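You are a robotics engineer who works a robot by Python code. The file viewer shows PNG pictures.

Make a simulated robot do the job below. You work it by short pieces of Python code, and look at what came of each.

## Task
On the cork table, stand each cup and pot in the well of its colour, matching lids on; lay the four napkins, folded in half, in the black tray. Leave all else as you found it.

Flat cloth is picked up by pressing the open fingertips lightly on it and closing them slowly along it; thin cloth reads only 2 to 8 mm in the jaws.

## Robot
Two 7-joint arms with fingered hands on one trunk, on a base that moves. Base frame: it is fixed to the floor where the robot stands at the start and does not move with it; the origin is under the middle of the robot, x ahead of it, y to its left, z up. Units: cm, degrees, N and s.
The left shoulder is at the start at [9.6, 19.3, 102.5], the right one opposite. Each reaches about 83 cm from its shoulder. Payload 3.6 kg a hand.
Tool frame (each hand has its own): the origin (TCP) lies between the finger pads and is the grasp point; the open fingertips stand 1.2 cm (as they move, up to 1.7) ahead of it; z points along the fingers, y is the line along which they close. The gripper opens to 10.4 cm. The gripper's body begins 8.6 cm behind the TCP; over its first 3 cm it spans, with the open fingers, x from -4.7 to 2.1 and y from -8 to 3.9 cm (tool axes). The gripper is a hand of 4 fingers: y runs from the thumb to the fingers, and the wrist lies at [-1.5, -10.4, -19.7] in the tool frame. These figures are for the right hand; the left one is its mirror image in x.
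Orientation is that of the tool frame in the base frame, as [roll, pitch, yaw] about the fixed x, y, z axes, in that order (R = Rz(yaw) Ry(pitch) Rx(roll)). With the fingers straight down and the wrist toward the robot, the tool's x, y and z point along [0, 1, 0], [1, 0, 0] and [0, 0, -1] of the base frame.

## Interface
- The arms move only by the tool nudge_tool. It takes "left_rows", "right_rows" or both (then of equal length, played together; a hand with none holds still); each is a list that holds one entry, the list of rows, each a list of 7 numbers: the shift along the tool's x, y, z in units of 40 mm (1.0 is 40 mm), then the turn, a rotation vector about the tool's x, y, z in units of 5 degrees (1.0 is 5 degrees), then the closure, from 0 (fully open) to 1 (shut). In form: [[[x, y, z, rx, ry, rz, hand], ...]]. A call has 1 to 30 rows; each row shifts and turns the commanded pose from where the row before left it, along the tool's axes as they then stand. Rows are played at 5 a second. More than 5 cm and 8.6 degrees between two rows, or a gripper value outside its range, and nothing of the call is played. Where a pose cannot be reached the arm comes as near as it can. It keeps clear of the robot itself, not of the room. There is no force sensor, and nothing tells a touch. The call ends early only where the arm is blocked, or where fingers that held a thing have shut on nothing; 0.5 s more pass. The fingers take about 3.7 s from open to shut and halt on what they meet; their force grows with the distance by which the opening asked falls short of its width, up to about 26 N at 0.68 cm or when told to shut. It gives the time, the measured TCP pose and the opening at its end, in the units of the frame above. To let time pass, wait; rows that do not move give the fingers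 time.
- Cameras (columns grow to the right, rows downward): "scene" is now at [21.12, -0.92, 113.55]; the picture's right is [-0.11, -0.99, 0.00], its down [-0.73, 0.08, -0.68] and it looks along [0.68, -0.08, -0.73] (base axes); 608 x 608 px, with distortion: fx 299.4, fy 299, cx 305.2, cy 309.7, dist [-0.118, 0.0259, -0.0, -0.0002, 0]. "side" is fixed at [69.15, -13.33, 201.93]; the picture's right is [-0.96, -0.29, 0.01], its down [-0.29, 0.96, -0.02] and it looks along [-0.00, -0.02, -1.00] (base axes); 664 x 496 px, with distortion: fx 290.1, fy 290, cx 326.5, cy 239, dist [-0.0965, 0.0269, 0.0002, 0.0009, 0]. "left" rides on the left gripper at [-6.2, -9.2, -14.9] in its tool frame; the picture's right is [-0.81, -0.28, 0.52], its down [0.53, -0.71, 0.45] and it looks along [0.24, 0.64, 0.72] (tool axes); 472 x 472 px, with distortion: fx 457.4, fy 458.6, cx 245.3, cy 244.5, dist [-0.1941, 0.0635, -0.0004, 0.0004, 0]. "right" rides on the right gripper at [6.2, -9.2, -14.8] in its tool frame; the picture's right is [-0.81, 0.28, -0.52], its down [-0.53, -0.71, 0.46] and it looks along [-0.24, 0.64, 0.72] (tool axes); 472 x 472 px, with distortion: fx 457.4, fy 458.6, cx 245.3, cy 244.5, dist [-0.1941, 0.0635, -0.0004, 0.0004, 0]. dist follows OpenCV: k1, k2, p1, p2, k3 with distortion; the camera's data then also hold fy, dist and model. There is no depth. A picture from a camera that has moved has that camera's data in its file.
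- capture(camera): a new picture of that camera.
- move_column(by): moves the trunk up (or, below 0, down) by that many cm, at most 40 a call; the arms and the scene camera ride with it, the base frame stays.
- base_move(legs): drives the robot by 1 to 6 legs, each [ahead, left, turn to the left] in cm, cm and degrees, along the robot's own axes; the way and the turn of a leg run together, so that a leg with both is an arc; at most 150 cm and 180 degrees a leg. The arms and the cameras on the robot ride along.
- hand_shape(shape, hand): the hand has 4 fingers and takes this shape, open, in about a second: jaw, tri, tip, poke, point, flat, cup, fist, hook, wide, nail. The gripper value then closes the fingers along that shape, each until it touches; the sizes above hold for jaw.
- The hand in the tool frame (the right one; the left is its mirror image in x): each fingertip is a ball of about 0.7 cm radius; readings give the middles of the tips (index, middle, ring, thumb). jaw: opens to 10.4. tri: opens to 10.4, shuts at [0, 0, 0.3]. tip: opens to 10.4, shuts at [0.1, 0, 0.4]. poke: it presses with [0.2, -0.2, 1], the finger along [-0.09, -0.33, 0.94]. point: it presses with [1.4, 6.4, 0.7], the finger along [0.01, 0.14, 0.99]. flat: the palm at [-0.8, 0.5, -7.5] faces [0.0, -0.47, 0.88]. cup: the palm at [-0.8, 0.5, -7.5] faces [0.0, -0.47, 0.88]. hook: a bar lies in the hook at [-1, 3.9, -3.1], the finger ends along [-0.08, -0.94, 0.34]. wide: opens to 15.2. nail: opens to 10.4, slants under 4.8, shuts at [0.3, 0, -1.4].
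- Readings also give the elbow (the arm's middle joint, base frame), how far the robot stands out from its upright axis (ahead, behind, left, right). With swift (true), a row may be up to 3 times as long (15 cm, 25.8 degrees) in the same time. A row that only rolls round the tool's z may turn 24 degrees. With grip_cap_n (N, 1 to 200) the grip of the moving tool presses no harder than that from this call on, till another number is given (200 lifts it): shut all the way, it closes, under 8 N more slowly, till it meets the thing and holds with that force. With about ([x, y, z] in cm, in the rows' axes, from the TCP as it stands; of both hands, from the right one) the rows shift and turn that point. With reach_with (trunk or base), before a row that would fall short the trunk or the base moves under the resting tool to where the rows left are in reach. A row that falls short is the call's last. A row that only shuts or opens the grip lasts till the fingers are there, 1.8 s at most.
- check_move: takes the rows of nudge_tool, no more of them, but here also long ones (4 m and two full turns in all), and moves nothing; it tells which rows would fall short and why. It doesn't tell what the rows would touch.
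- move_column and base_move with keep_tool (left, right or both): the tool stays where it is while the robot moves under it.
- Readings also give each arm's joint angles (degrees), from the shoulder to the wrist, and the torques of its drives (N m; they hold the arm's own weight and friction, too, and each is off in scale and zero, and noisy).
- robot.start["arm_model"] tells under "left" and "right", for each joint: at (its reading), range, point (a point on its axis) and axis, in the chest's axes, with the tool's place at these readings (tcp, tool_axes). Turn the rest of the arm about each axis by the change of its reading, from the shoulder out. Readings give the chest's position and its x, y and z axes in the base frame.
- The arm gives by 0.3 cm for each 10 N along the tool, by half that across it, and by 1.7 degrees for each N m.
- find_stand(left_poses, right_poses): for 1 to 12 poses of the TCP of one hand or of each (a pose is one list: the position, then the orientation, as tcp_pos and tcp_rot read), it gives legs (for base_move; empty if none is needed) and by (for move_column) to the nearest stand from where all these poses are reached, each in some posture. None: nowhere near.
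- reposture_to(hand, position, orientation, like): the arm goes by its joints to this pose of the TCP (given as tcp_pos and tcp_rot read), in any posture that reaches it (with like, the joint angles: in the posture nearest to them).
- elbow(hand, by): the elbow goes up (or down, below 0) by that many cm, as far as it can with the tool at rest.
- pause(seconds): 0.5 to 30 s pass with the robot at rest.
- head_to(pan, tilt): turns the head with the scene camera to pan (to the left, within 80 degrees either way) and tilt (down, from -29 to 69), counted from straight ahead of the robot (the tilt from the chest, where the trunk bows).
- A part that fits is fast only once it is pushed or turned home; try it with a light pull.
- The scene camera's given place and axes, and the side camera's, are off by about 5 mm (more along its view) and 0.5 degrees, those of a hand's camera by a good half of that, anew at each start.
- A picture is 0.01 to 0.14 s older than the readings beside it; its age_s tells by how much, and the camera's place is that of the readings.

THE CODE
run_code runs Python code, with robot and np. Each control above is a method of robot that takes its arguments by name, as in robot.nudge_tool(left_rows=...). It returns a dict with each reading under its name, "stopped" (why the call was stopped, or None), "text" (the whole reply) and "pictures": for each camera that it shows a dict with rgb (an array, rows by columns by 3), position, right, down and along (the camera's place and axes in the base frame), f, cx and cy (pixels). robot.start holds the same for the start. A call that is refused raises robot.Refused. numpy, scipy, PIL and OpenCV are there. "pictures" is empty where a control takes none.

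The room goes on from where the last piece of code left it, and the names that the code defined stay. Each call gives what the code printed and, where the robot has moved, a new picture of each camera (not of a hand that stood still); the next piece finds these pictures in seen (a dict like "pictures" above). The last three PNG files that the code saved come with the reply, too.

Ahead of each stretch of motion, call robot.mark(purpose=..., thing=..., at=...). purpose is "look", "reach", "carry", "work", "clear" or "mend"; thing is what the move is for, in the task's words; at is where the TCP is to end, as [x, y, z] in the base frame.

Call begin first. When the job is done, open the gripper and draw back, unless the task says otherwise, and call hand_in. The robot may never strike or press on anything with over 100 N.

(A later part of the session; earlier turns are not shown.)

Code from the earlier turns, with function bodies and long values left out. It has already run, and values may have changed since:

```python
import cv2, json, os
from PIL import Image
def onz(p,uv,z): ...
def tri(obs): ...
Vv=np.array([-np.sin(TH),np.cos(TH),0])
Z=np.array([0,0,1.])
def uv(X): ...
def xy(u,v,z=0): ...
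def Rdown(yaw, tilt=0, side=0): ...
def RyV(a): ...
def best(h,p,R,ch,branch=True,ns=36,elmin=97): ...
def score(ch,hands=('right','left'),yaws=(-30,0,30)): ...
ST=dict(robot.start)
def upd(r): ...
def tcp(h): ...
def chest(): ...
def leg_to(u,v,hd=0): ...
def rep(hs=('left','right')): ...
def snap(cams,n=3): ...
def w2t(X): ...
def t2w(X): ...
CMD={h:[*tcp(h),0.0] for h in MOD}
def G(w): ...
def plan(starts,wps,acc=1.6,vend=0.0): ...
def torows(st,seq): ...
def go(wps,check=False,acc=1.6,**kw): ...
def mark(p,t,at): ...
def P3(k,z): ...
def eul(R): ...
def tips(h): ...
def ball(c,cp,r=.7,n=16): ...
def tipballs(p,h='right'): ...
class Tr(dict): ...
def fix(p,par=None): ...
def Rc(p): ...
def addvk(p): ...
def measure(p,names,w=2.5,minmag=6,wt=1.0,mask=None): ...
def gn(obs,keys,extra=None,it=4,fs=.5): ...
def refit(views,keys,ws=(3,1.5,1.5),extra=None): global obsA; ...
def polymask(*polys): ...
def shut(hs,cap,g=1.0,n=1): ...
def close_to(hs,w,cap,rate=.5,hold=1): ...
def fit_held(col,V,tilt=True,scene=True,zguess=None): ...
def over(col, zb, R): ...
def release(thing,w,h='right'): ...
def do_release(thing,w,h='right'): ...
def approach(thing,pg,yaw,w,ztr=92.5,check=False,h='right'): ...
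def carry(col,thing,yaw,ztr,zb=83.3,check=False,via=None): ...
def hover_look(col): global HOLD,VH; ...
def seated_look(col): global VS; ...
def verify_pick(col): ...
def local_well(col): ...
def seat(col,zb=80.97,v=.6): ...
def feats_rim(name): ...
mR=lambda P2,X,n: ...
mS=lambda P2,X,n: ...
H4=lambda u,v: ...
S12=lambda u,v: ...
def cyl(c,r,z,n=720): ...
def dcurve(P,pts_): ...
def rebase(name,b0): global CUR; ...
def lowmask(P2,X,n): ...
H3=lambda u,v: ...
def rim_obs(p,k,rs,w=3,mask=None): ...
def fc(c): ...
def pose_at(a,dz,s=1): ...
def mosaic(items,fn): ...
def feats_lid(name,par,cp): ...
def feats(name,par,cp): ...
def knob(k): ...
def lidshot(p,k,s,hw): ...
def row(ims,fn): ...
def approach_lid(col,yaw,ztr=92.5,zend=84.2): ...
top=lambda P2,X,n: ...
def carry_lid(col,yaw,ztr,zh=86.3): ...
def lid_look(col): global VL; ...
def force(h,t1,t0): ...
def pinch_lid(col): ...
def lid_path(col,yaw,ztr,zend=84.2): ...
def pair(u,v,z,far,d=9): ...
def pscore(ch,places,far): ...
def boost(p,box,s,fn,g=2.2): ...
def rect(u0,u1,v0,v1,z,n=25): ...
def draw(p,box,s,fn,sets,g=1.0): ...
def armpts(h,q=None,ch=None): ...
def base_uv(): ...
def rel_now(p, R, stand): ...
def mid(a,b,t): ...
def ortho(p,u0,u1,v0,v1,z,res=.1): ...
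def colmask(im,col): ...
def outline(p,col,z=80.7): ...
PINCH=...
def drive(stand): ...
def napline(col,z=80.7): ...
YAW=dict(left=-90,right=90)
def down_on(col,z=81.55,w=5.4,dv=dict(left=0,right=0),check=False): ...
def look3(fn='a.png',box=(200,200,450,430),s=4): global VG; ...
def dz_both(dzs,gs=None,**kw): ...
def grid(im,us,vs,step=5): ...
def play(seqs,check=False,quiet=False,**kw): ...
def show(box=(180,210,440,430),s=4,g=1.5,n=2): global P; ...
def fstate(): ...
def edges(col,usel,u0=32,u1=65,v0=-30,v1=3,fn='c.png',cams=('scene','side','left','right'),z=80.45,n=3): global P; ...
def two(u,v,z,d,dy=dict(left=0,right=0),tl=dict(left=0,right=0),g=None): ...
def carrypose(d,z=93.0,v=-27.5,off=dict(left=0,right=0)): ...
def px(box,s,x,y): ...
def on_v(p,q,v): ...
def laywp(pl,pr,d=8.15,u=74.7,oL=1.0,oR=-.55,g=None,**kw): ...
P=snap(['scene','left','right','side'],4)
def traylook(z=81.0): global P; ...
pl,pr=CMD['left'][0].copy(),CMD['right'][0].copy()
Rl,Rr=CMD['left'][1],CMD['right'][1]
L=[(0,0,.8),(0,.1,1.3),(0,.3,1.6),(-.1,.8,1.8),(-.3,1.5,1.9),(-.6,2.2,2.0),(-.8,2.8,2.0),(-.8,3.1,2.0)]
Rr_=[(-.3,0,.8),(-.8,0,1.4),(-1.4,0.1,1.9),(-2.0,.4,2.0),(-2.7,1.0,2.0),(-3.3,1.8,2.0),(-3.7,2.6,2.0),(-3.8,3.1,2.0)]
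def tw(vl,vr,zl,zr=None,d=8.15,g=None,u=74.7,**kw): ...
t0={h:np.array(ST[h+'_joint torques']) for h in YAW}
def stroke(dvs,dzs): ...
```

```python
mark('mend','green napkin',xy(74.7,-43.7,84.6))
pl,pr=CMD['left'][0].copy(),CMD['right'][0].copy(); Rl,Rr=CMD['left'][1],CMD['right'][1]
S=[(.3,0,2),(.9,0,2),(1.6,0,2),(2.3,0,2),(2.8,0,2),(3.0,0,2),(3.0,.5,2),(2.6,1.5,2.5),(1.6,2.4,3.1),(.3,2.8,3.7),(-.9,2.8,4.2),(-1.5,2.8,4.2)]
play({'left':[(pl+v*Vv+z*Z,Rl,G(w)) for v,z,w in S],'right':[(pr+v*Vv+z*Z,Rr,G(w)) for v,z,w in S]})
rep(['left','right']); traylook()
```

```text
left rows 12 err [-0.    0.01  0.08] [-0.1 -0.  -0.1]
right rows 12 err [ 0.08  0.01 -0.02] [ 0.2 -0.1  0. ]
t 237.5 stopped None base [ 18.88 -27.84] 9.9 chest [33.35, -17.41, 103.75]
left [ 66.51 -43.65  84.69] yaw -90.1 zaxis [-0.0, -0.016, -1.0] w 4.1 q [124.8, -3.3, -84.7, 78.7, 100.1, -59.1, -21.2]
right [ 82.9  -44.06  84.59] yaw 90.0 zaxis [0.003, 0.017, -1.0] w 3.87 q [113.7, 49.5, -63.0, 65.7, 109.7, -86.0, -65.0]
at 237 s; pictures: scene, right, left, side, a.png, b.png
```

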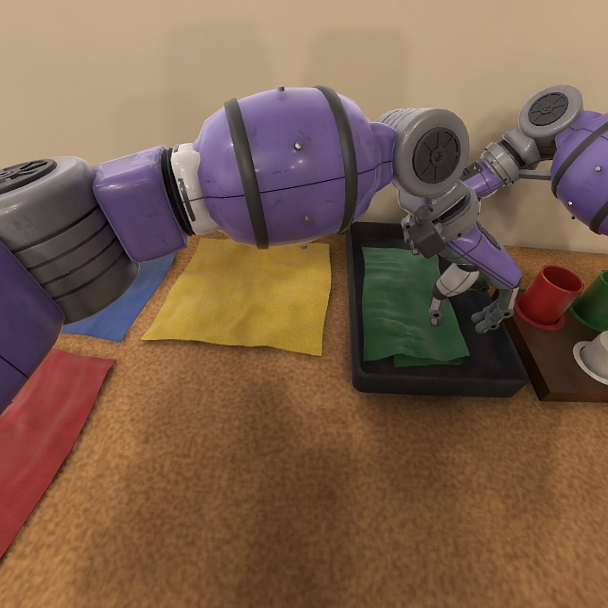

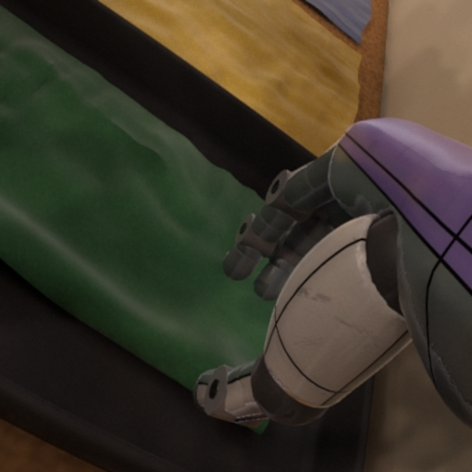

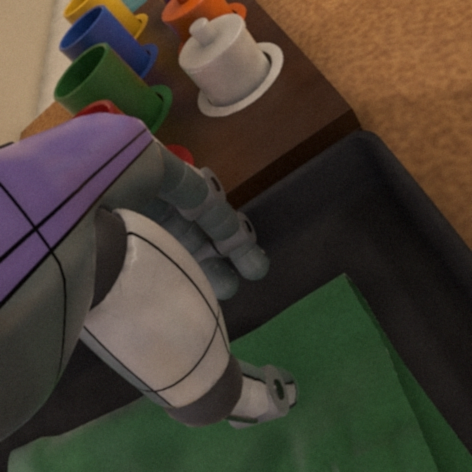

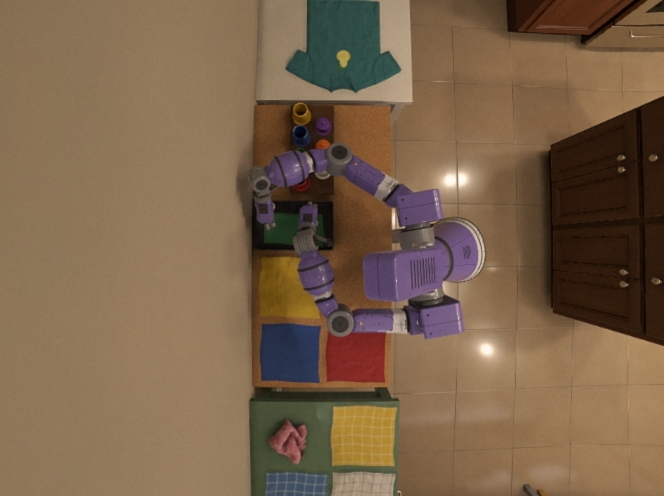

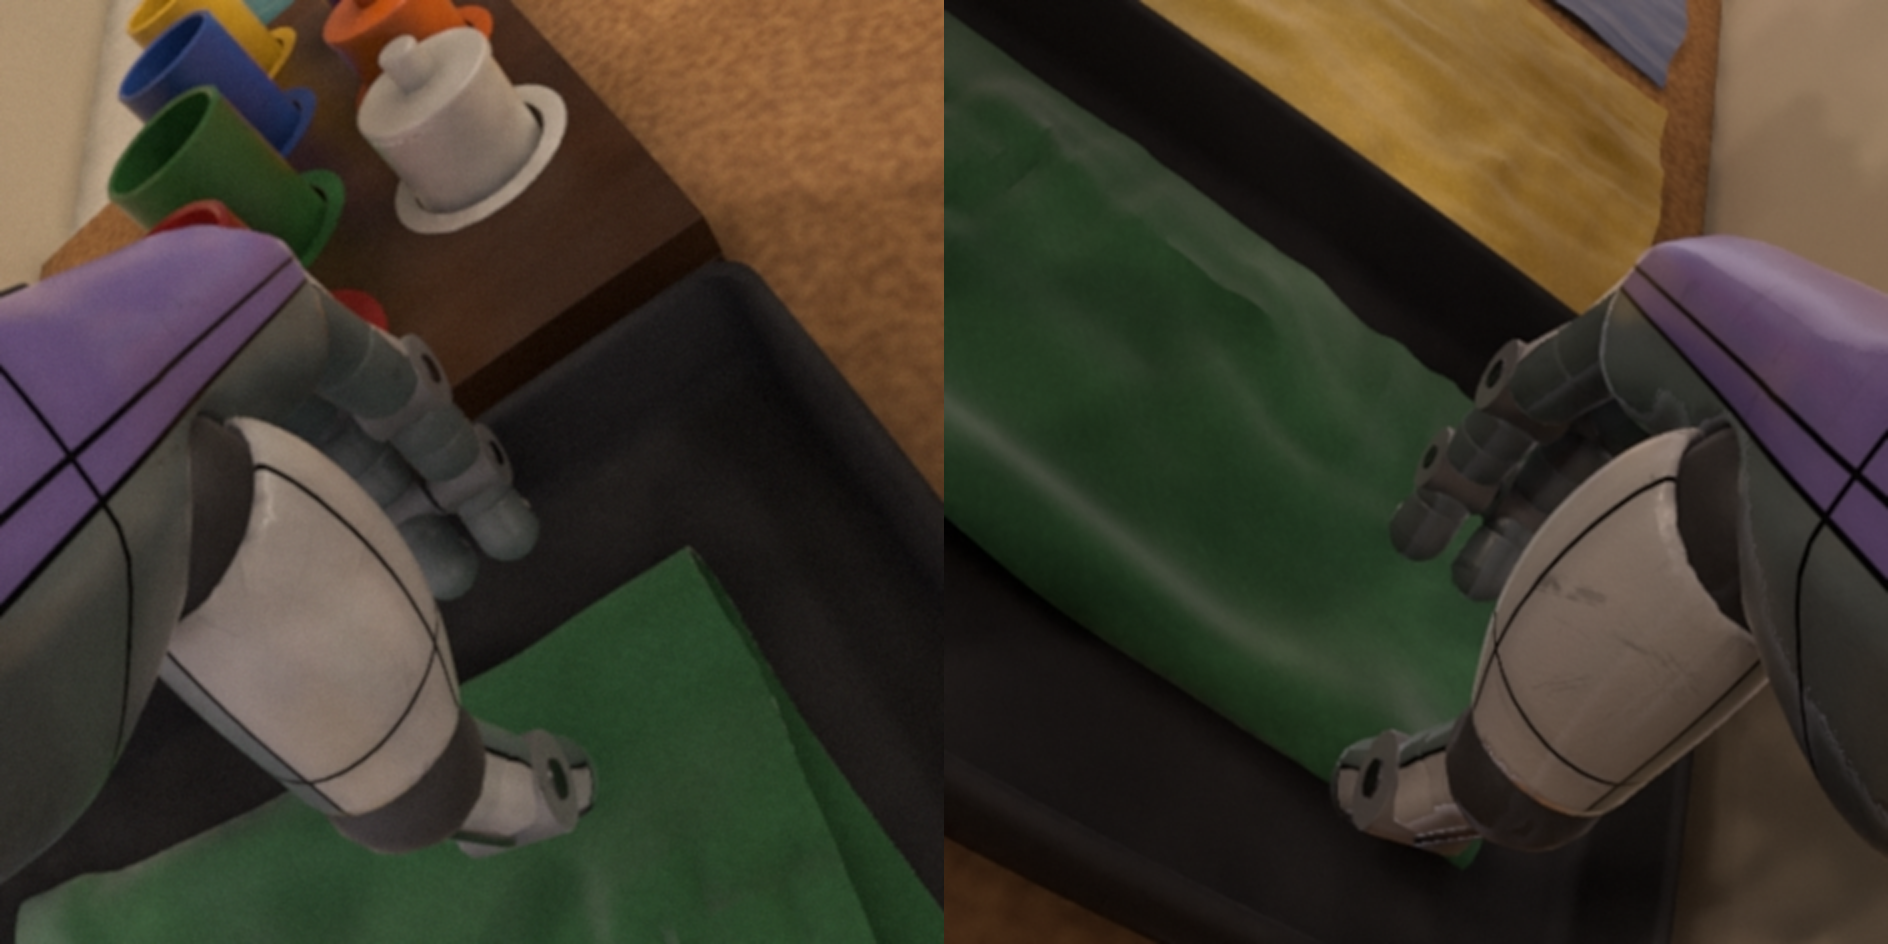

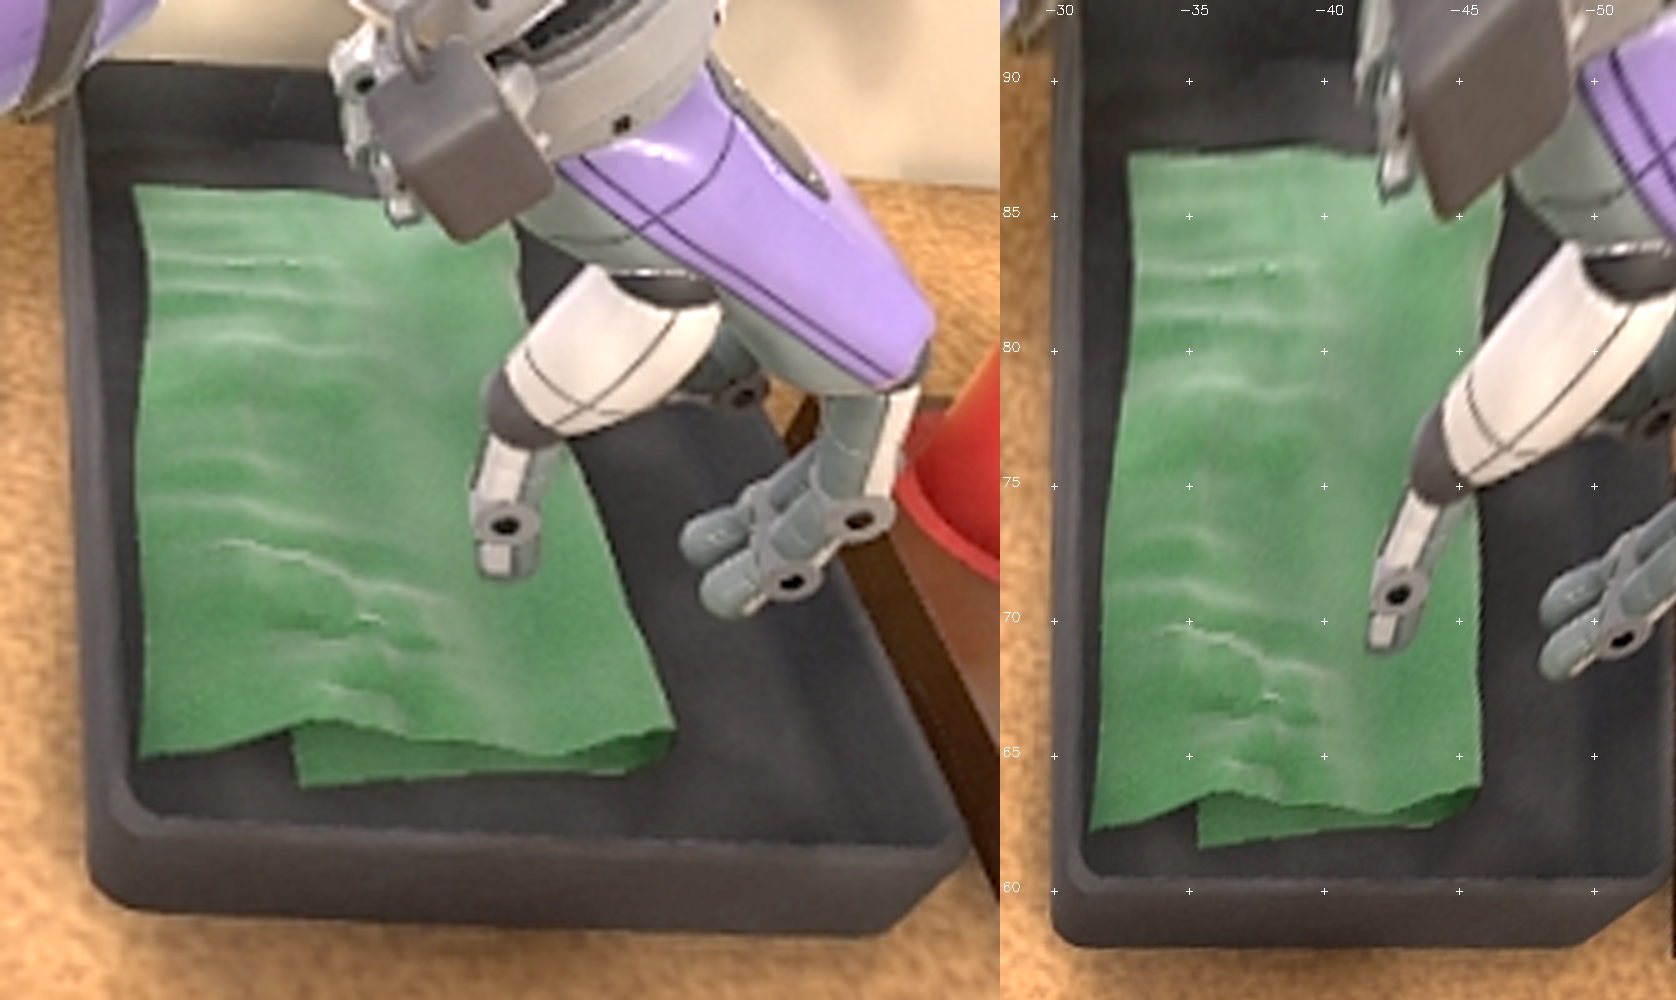

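```python
fs,fl,fr=fix(P['scene']),fix(P['left']),fix(P['right'])
X=tri([(fl,(345,273.5)),(fs,px((335,210),5,672,730))]); print('near crest',uv(X[0]).round(1),X[1])
for z in (81.5,82,82.5,83,83.5):
    print(z,'L:',[uv(np.ravel(onz(fl,q,z)))[:2].round(1).tolist() for q in [(232,343),(140,398),(60,436)]],'R:',[uv(np.ravel(onz(fr,q,z)))[:2].round(1).tolist() for q in [(0,259),(100,333),(192,388),(260,434)]],'S:',[uv(np.ravel(onz(fs,px((335,210),5,*q),z)))[:2].round(1).tolist() for q in [(640,655),(570,450),(520,290),(515,230)]])
st=tuple(base_uv())
for v,z in [(-50.5,94),(-52,94),(-35,83),(-31,86)]:
    pr_=pair(74.7,v,z,'right',8.2); print(v,z,[round(best(h,*pr_[h],chest(),elmin=96)[0]) for h in pr_])
```

```text
near crest [ 62.6 -44.6  82.8] [array([0.6, 1. ]), array([ 0.4, -0.1])]
81.5 L: [[69.3, -45.4], [75.5, -45.3], [82.1, -45.7]] R: [[73.6, -45.3], [78.6, -45.8], [83.1, -46.0], [86.9, -46.4]] S: [[66.0, -45.2], [73.9, -45.3], [81.6, -45.6], [85.1, -46.3]]
82 L: [[69.0, -45.1], [75.1, -45.0], [81.5, -45.4]] R: [[73.7, -45.5], [78.5, -46.0], [83.0, -46.2], [86.7, -46.6]] S: [[65.6, -44.9], [73.3, -45.0], [81.0, -45.3], [84.4, -46.0]]
82.5 L: [[68.8, -44.8], [74.6, -44.7], [80.9, -45.1]] R: [[73.8, -45.7], [78.5, -46.2], [82.8, -46.4], [86.4, -46.8]] S: [[65.2, -44.5], [72.8, -44.6], [80.3, -45.0], [83.7, -45.7]]
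83 L: [[68.5, -44.4], [74.2, -44.4], [80.3, -44.7]] R: [[73.8, -46.0], [78.4, -46.5], [82.6, -46.6], [86.1, -47.0]] S: [[64.8, -44.2], [72.3, -44.3], [79.7, -44.7], [83.0, -45.3]]
83.5 L: [[68.3, -44.1], [73.8, -44.0], [79.7, -44.4]] R: [[73.9, -46.2], [78.4, -46.7], [82.4, -46.8], [85.8, -47.2]] S: [[64.4, -43.9], [71.7, -44.0], [79.0, -44.3], [82.3, -45.0]]
-50.5 94 [24, 5]
-52 94 [23, 2]
-35 83 [44, 34]
-31 86 [42, 40]
at 237 s; pictures: none, as the robot has not moved
```

```python
mark('mend','green napkin',xy(74.7,-44,81.8))
go([tw(-43.6,-44.4,82.3,v=1.0,b=.2),tw(-43.6,-44.4,81.8,81.82,v=.3)])
play({h:[(CMD[h][0],CMD[h][1],1.0)]*3 for h in YAW},grip_cap_n=6)
fstate(); traylook()
for h in YAW: print(h,[uv(t).round(2) for t in tips(h)])
```

```text
left rows 5 err [0.05 0.   0.07] [-0.1 -0.  -0.1]
right rows 5 err [ 0.06 -0.02  0.05] [ 0.2 -0.2  0. ]
left rows 3 err [ 0.01 -0.03  0.19] [-0.2 -0.2 -0.1]
right rows 3 err [ 0.06 -0.02  0.17] [ 0.3 -0.2 -0.1]
t 241.6 stopped None base [ 18.88 -27.84] 9.9 chest [33.3, -17.43, 103.83]
left [ 66.52 -43.69  81.99] yaw -90.1 zaxis [0.002, -0.017, -1.0] w 0.0 q [122.7, -3.2, -87.3, 78.6, 99.1, -56.2, -22.2]
right [ 82.87 -44.49  81.99] yaw 89.9 zaxis [0.005, 0.017, -1.0] w 0.0 q [110.5, 49.8, -62.7, 65.5, 109.3, -83.8, -67.4]
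left [-0.9  0.9  3.3] [[-0.88, 0.15, 0.3], [0.92, 0.3, 0.55], [2.53, -0.69, -6.24], [0.11, -1.13, 0.46]] [81.69 81.45 88.22 81.51]
right [1.3 0.9 4. ] [[0.92, 0.31, 0.38], [-0.84, 1.03, 0.51], [-2.5, -0.64, -6.49], [0.09, -1.19, 0.42]] [81.61 81.5  88.48 81.55]
left [array([ 65.68, -43.78,  81.69]), array([ 67.48, -43.94,  81.45]), array([ 69.08, -42.83,  88.22]), array([ 66.67, -42.51,  81.51])]
right [array([ 81.99, -44.11,  81.61]), array([ 83.75, -43.39,  81.5 ]), array([ 85.37, -45.18,  88.48]), array([ 82.82, -45.61,  81.55])]
at 242 s; pictures: scene, right, left, side, a.png, b.png
```

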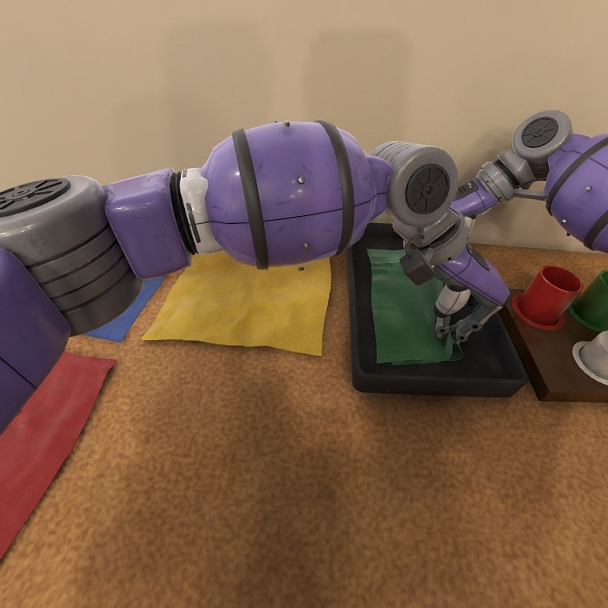

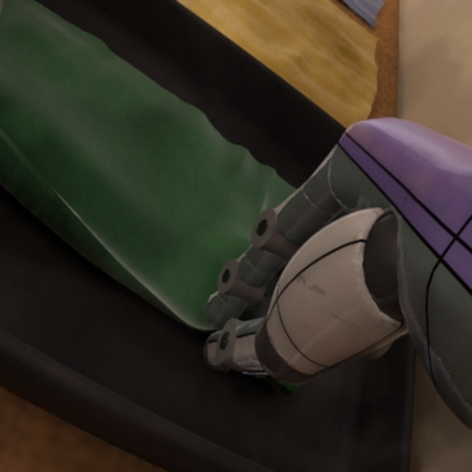

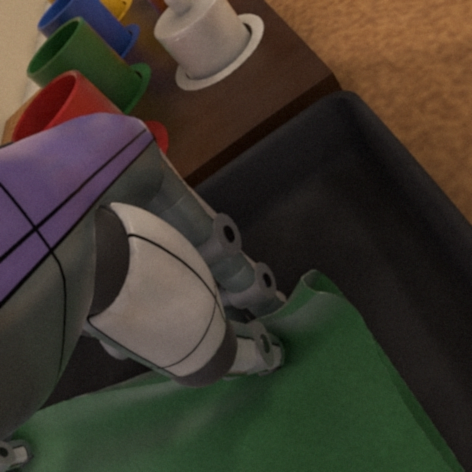

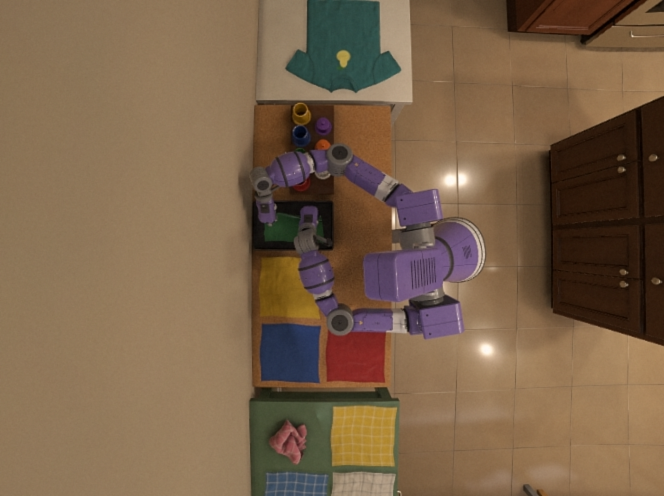

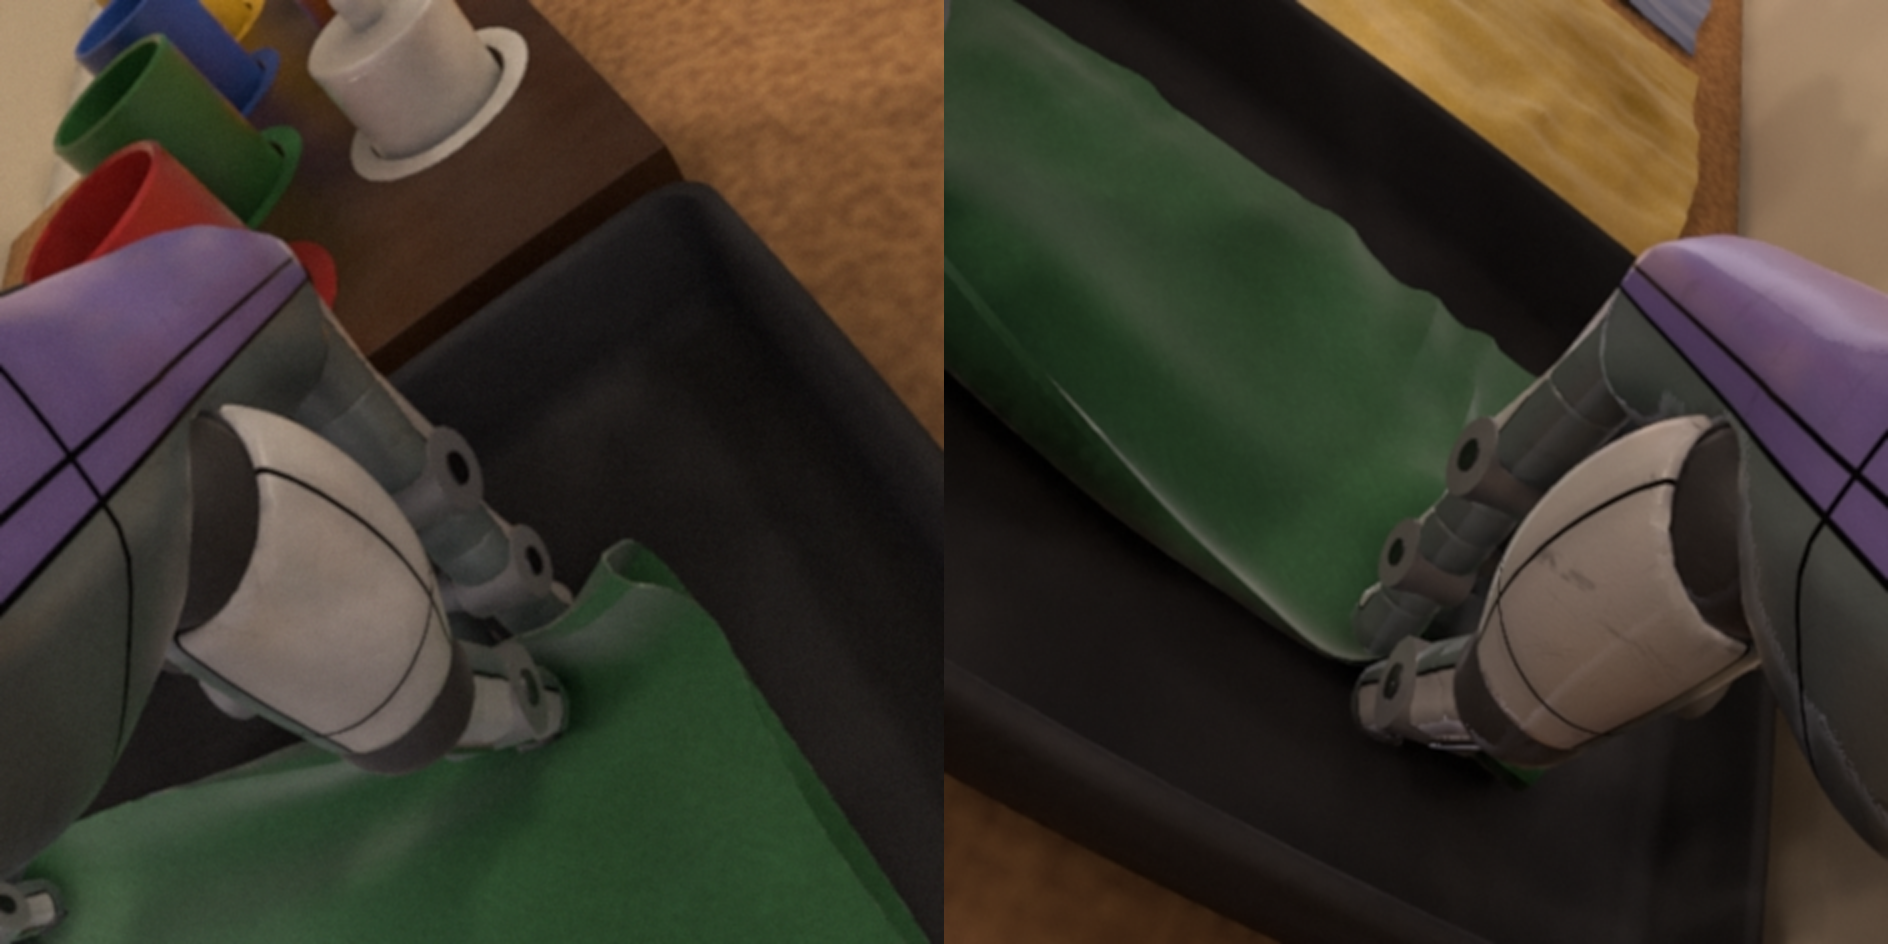

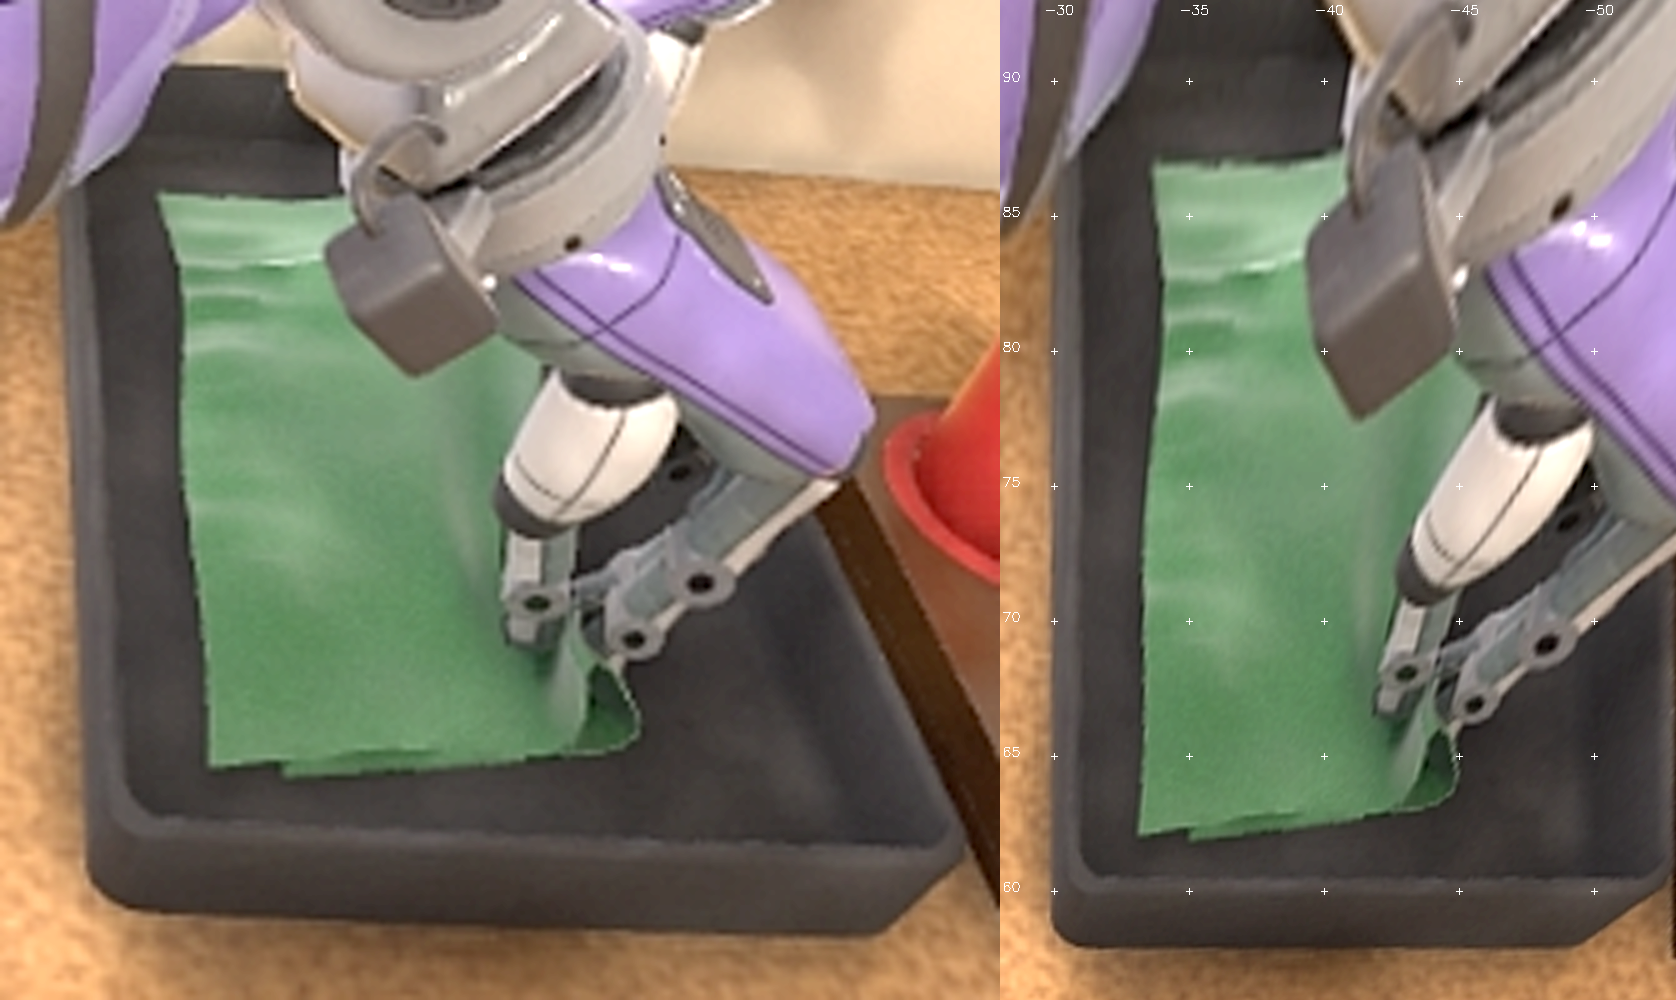

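```python
P=snap(['scene','side','right'],10)
boost(P['scene'],(360,238,415,275),16,'a.png',2.2)
im,us,vs=ortho(P['right'],68,90,-50,-30,81.1,.03); Image.fromarray(grid((255*np.clip(im/255*2.6,0,1)**.85).astype(np.uint8),us,vs)).save('b.png')
im,us,vs=ortho(P['scene'],58,90,-48,-30,81.1,.03); g=im[...,1].astype(float); g=g-cv2.GaussianBlur(g,(0,0),25); Image.fromarray(grid(np.repeat(np.clip(128+g*10,0,255).astype(np.uint8)[...,None],3,2),us,vs)).save('c.png')
```

```text
at 242 s; pictures: a.png, b.png, c.png
```

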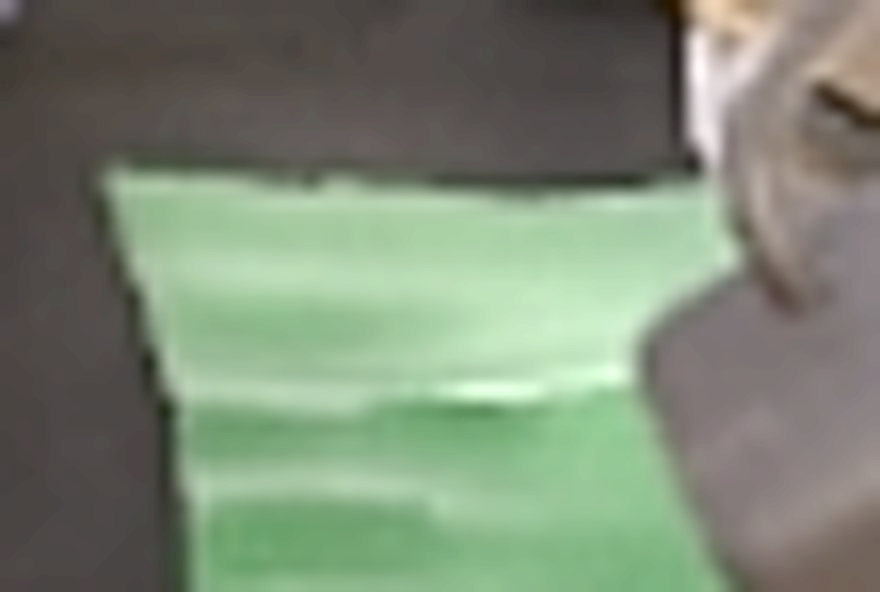

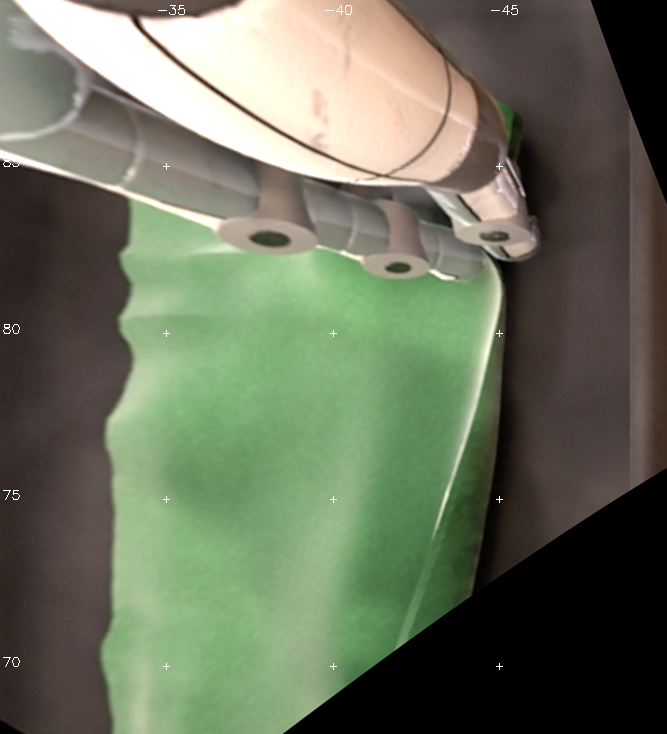

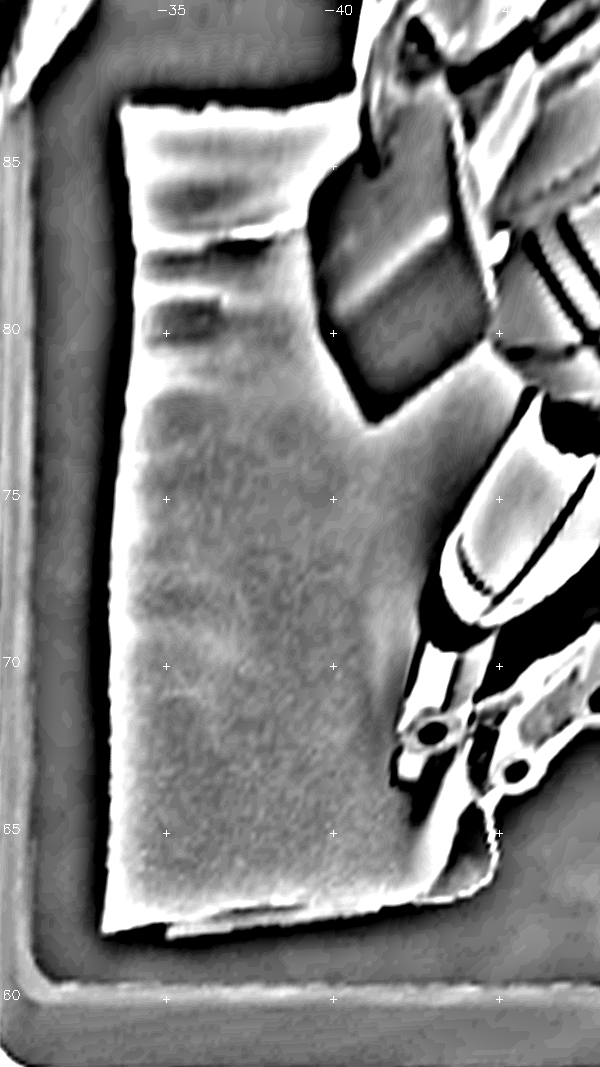

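```python
mark('clear','green napkin',xy(74.7,-46.3,85.6))
pl,pr=CMD['left'][0].copy(),CMD['right'][0].copy(); Rl,Rr=CMD['left'][1],CMD['right'][1]
L=[(-.1,.25,.8),(-.4,.45,1.4),(-.8,.65,1.9),(-1.3,1.0,2.0),(-1.9,1.6,2.0),(-2.4,2.4,2.0),(-2.7,3.2,2.0),(-2.7,3.8,2.0)]
Rr_=[(-.2,.25,.8),(-.5,.45,1.4),(-.9,.7,1.9),(-1.3,1.2,2.0),(-1.7,1.9,2.0),(-2.0,2.6,2.0),(-2.1,3.3,2.0),(-2.1,3.8,2.0)]
play({'left':[(pl+v*Vv+z*Z,Rl,G(w)) for v,z,w in L],'right':[(pr+v*Vv+z*Z,Rr,G(w)) for v,z,w in Rr_]})
rep(['left','right']); traylook()
```

```text
left rows 8 err [ 0.04 -0.03  0.02] [-0.1 -0.  -0.1]
right rows 8 err [ 0.04 -0.05 -0.04] [ 0.2 -0.2  0. ]
t 243.7 stopped None base [ 18.88 -27.84] 9.9 chest [33.35, -17.41, 103.75]
left [ 66.55 -46.38  85.62] yaw -90.1 zaxis [-0.0, -0.016, -1.0] w 1.95 q [126.0, -8.4, -84.2, 73.4, 100.6, -59.6, -21.3]
right [ 82.85 -46.62  85.58] yaw 90.0 zaxis [0.003, 0.016, -1.0] w 1.92 q [115.4, 51.3, -63.6, 63.5, 111.2, -88.4, -67.7]
at 244 s; pictures: scene, right, left, side, a.png, b.png
```

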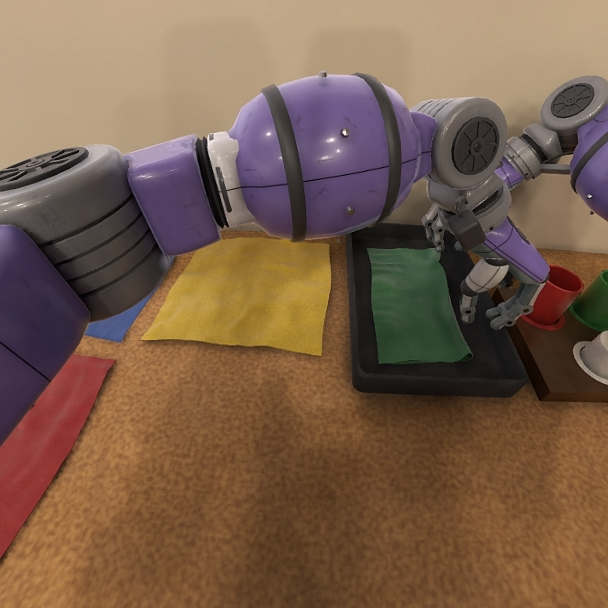

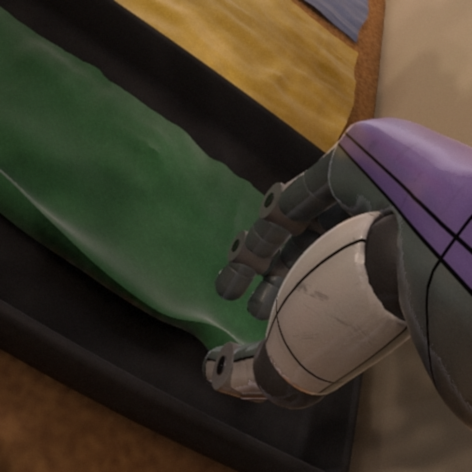

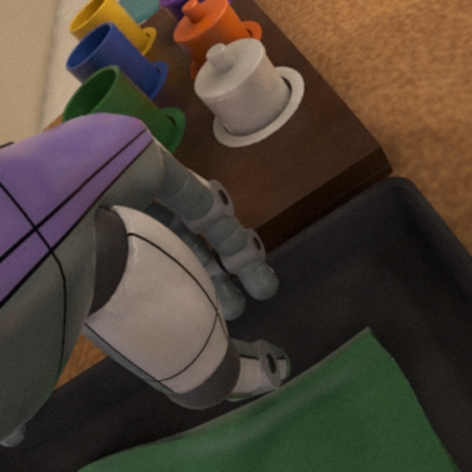

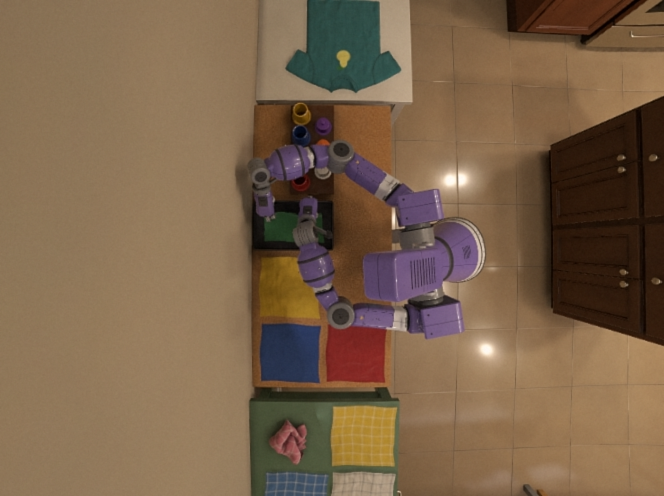

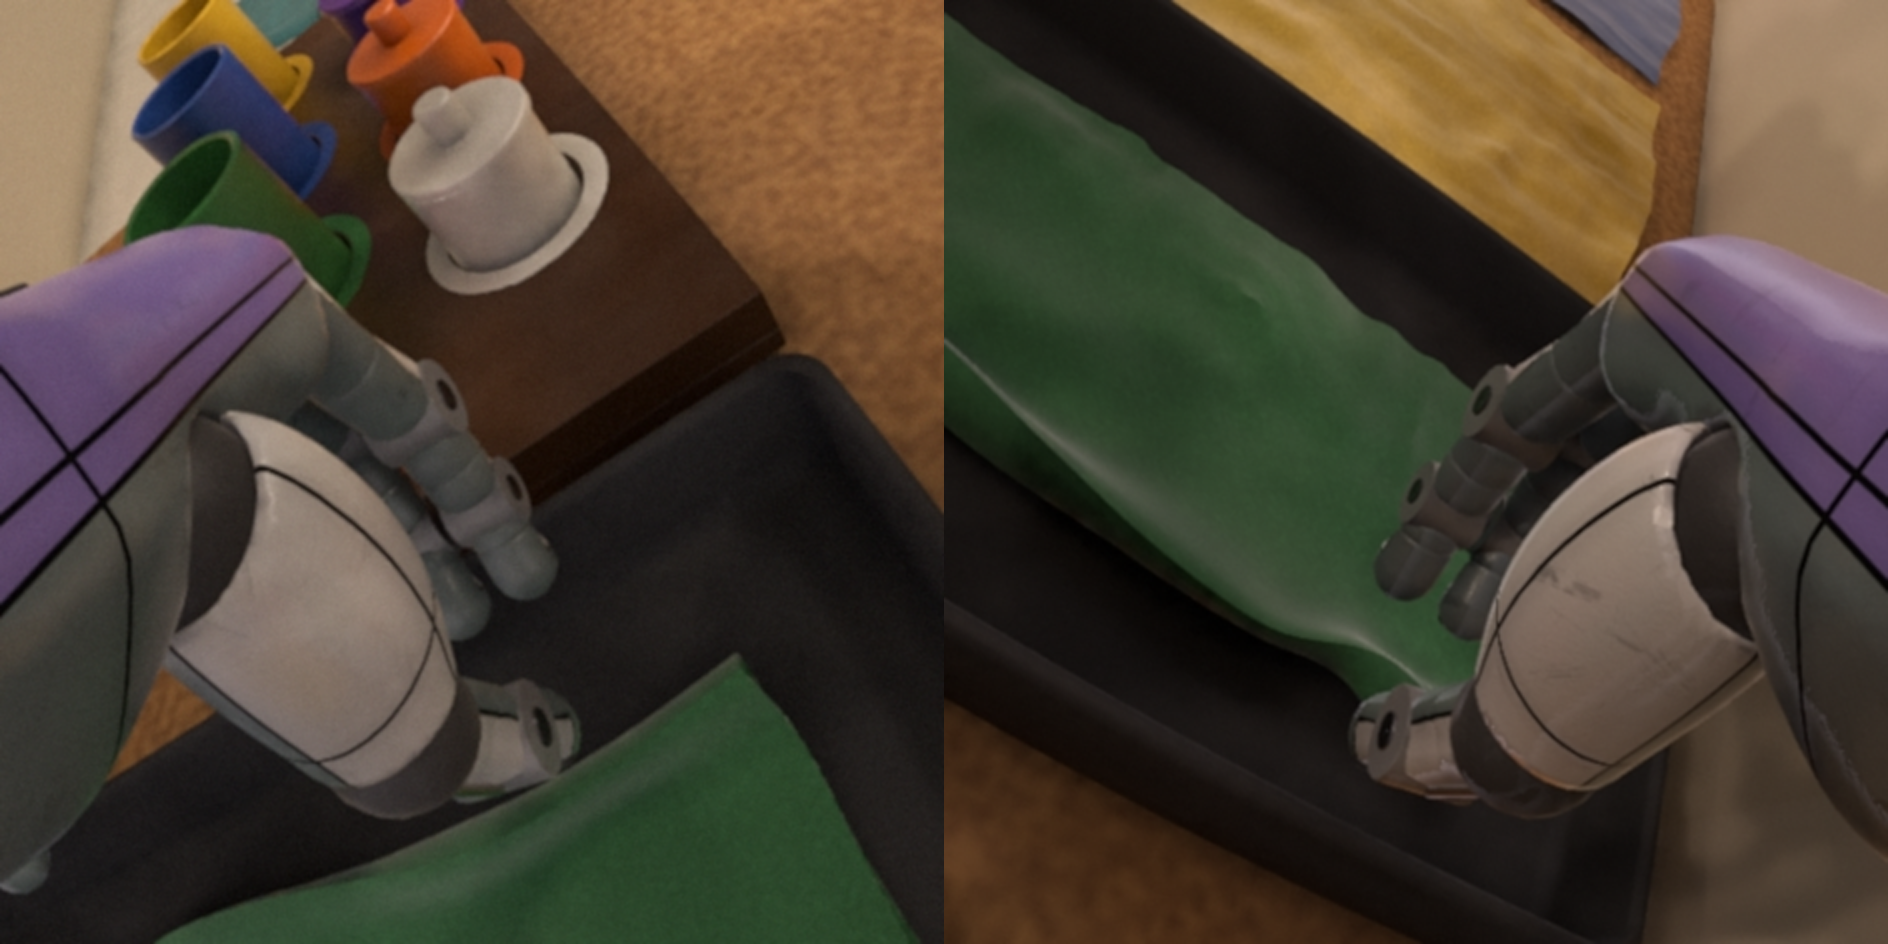

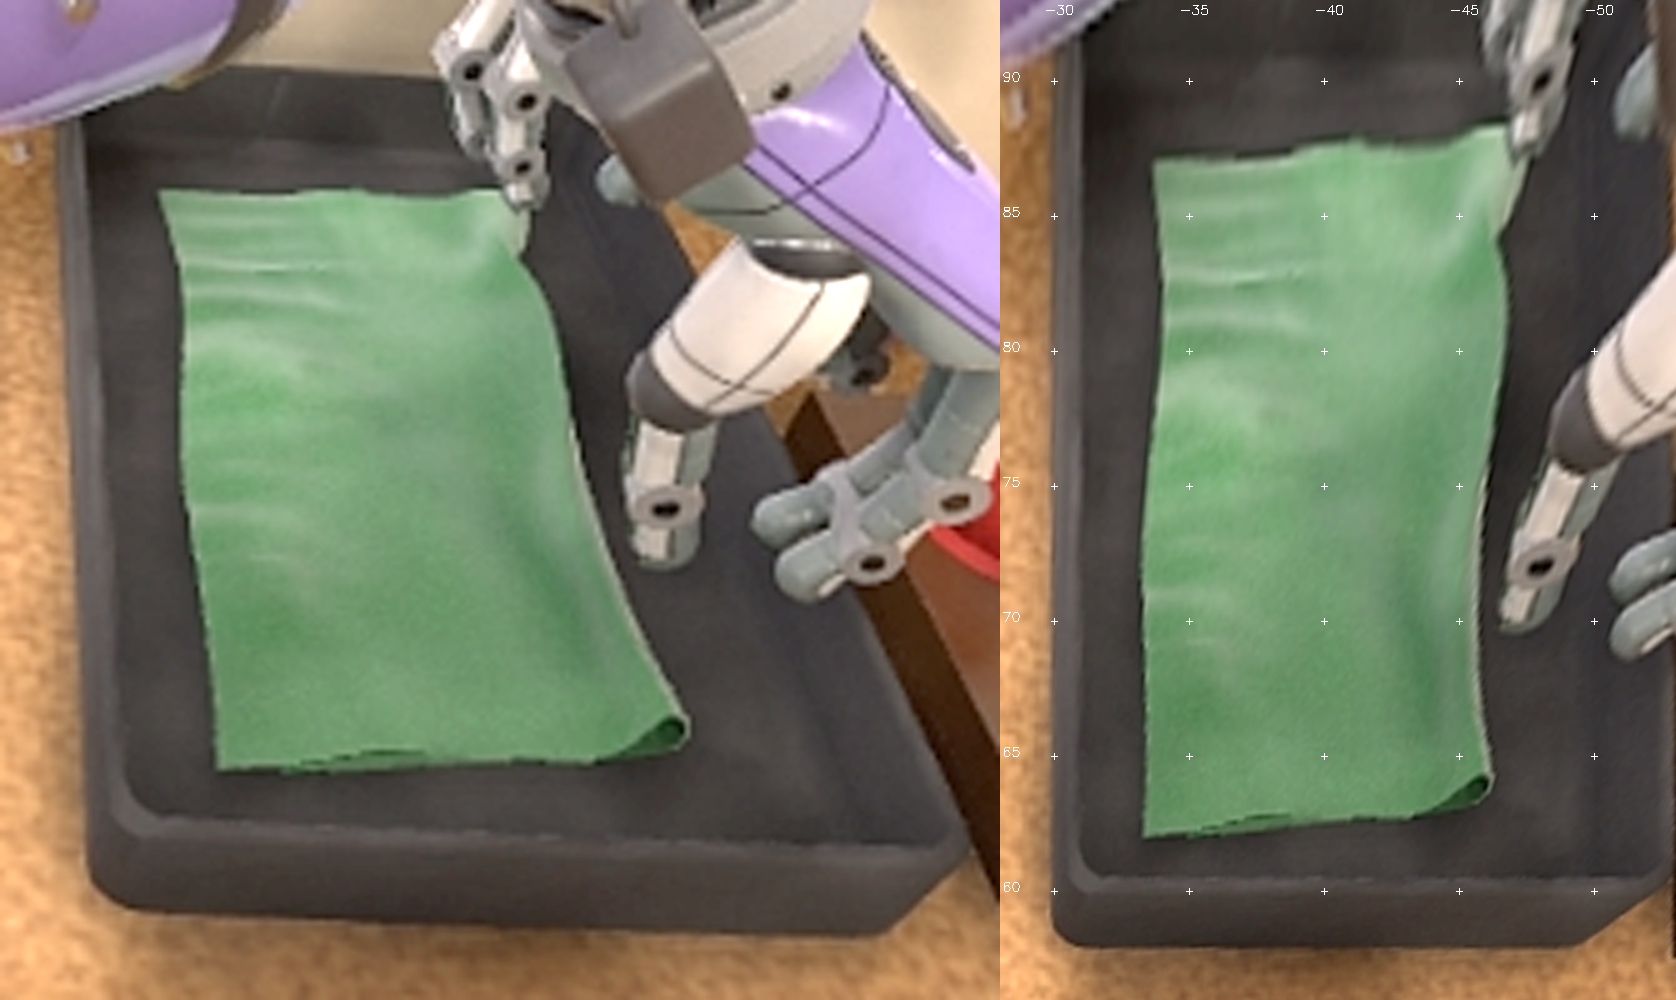

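```python
edges('yellow',(65,68.2,72,76,80,84.4,87),60,92,-31,2,cams=('scene','side'))
print(PINCH)
def approach(pl,pr,w=8.5,via=None,z=81.08,check=False,thing=''):
    Tl=w2t(xy(*pl,z-.03)); Tr=w2t(xy(*pr,z+.02)); Rl,Rr=Rdown(-90,1.0),Rdown(90,.6)
    wps=(via or [])+[dict(left=(Tl+[0,0,2.6],Rl,G(w)),right=(Tr+[0,0,2.6],Rr,G(w)),v=2.4,b=1.0),dict(left=(Tl+[0,0,.5],None,None),right=(Tr+[0,0,.5],None,None),v=1.0),dict(left=(Tl,None,None),right=(Tr,None,None),v=.25)]
    if not check: mark('reach',thing,(Tl+Tr)/2)
    return go(wps,check=check)
via=[tw(-43,-43,87.3,g=G(2.6),v=1.8,b=2),tw(-27,-27,87.3,u=75.8,g=G(6),v=2.6,b=3)]
approach((68.2,-13.1),(84.5,-13.85),via=via,check=True)
```

```text
scene: 65 -1.0 -26.2 | 68.2 -1.4 -26.3 | 72 -1.5 -26.7 | 76 -1.5 -27.2 | 80 -2.0 -27.3 | 84.4 -2.3 -26.9 | 87 -4.9 -26.9 | 
side: 65 -1.5 -9.4 | 68.2 -1.7 -14.7 | 72 -1.8 -20.0 | 76 -1.9 -27.3 | 80 -2.4 -27.4 | 84.4 -2.5 -27.0 | 87 -2.2 -26.8 | 
{'green': {'left': (40.3, -14.02), 'right': (56.8, -14.72)}, 'yellow': {'left': (68.2, -14.03), 'right': (84.6, -14.77)}, 'red': {'left': (40.3, 13.92), 'right': (56.8, 13.22)}, 'blue': {'left': (68.3, 13.83), 'right': (84.5, 13.27)}}
19 rows; every row is in reach
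left fingertips at the last pose, as now bent (base frame): [[68.7, 5.6, 80.7], [70.4, 6.1, 80.7], [71.2, 9.0, 86.6], [68.5, 9.2, 80.8]]
right fingertips at the last pose, as now bent (base frame): [[83.5, 12.9, 80.7], [85.2, 13.4, 80.8], [87.5, 11.5, 86.6], [85.4, 9.8, 80.8]]
at 244 s; pictures: scene, side, c.png
```

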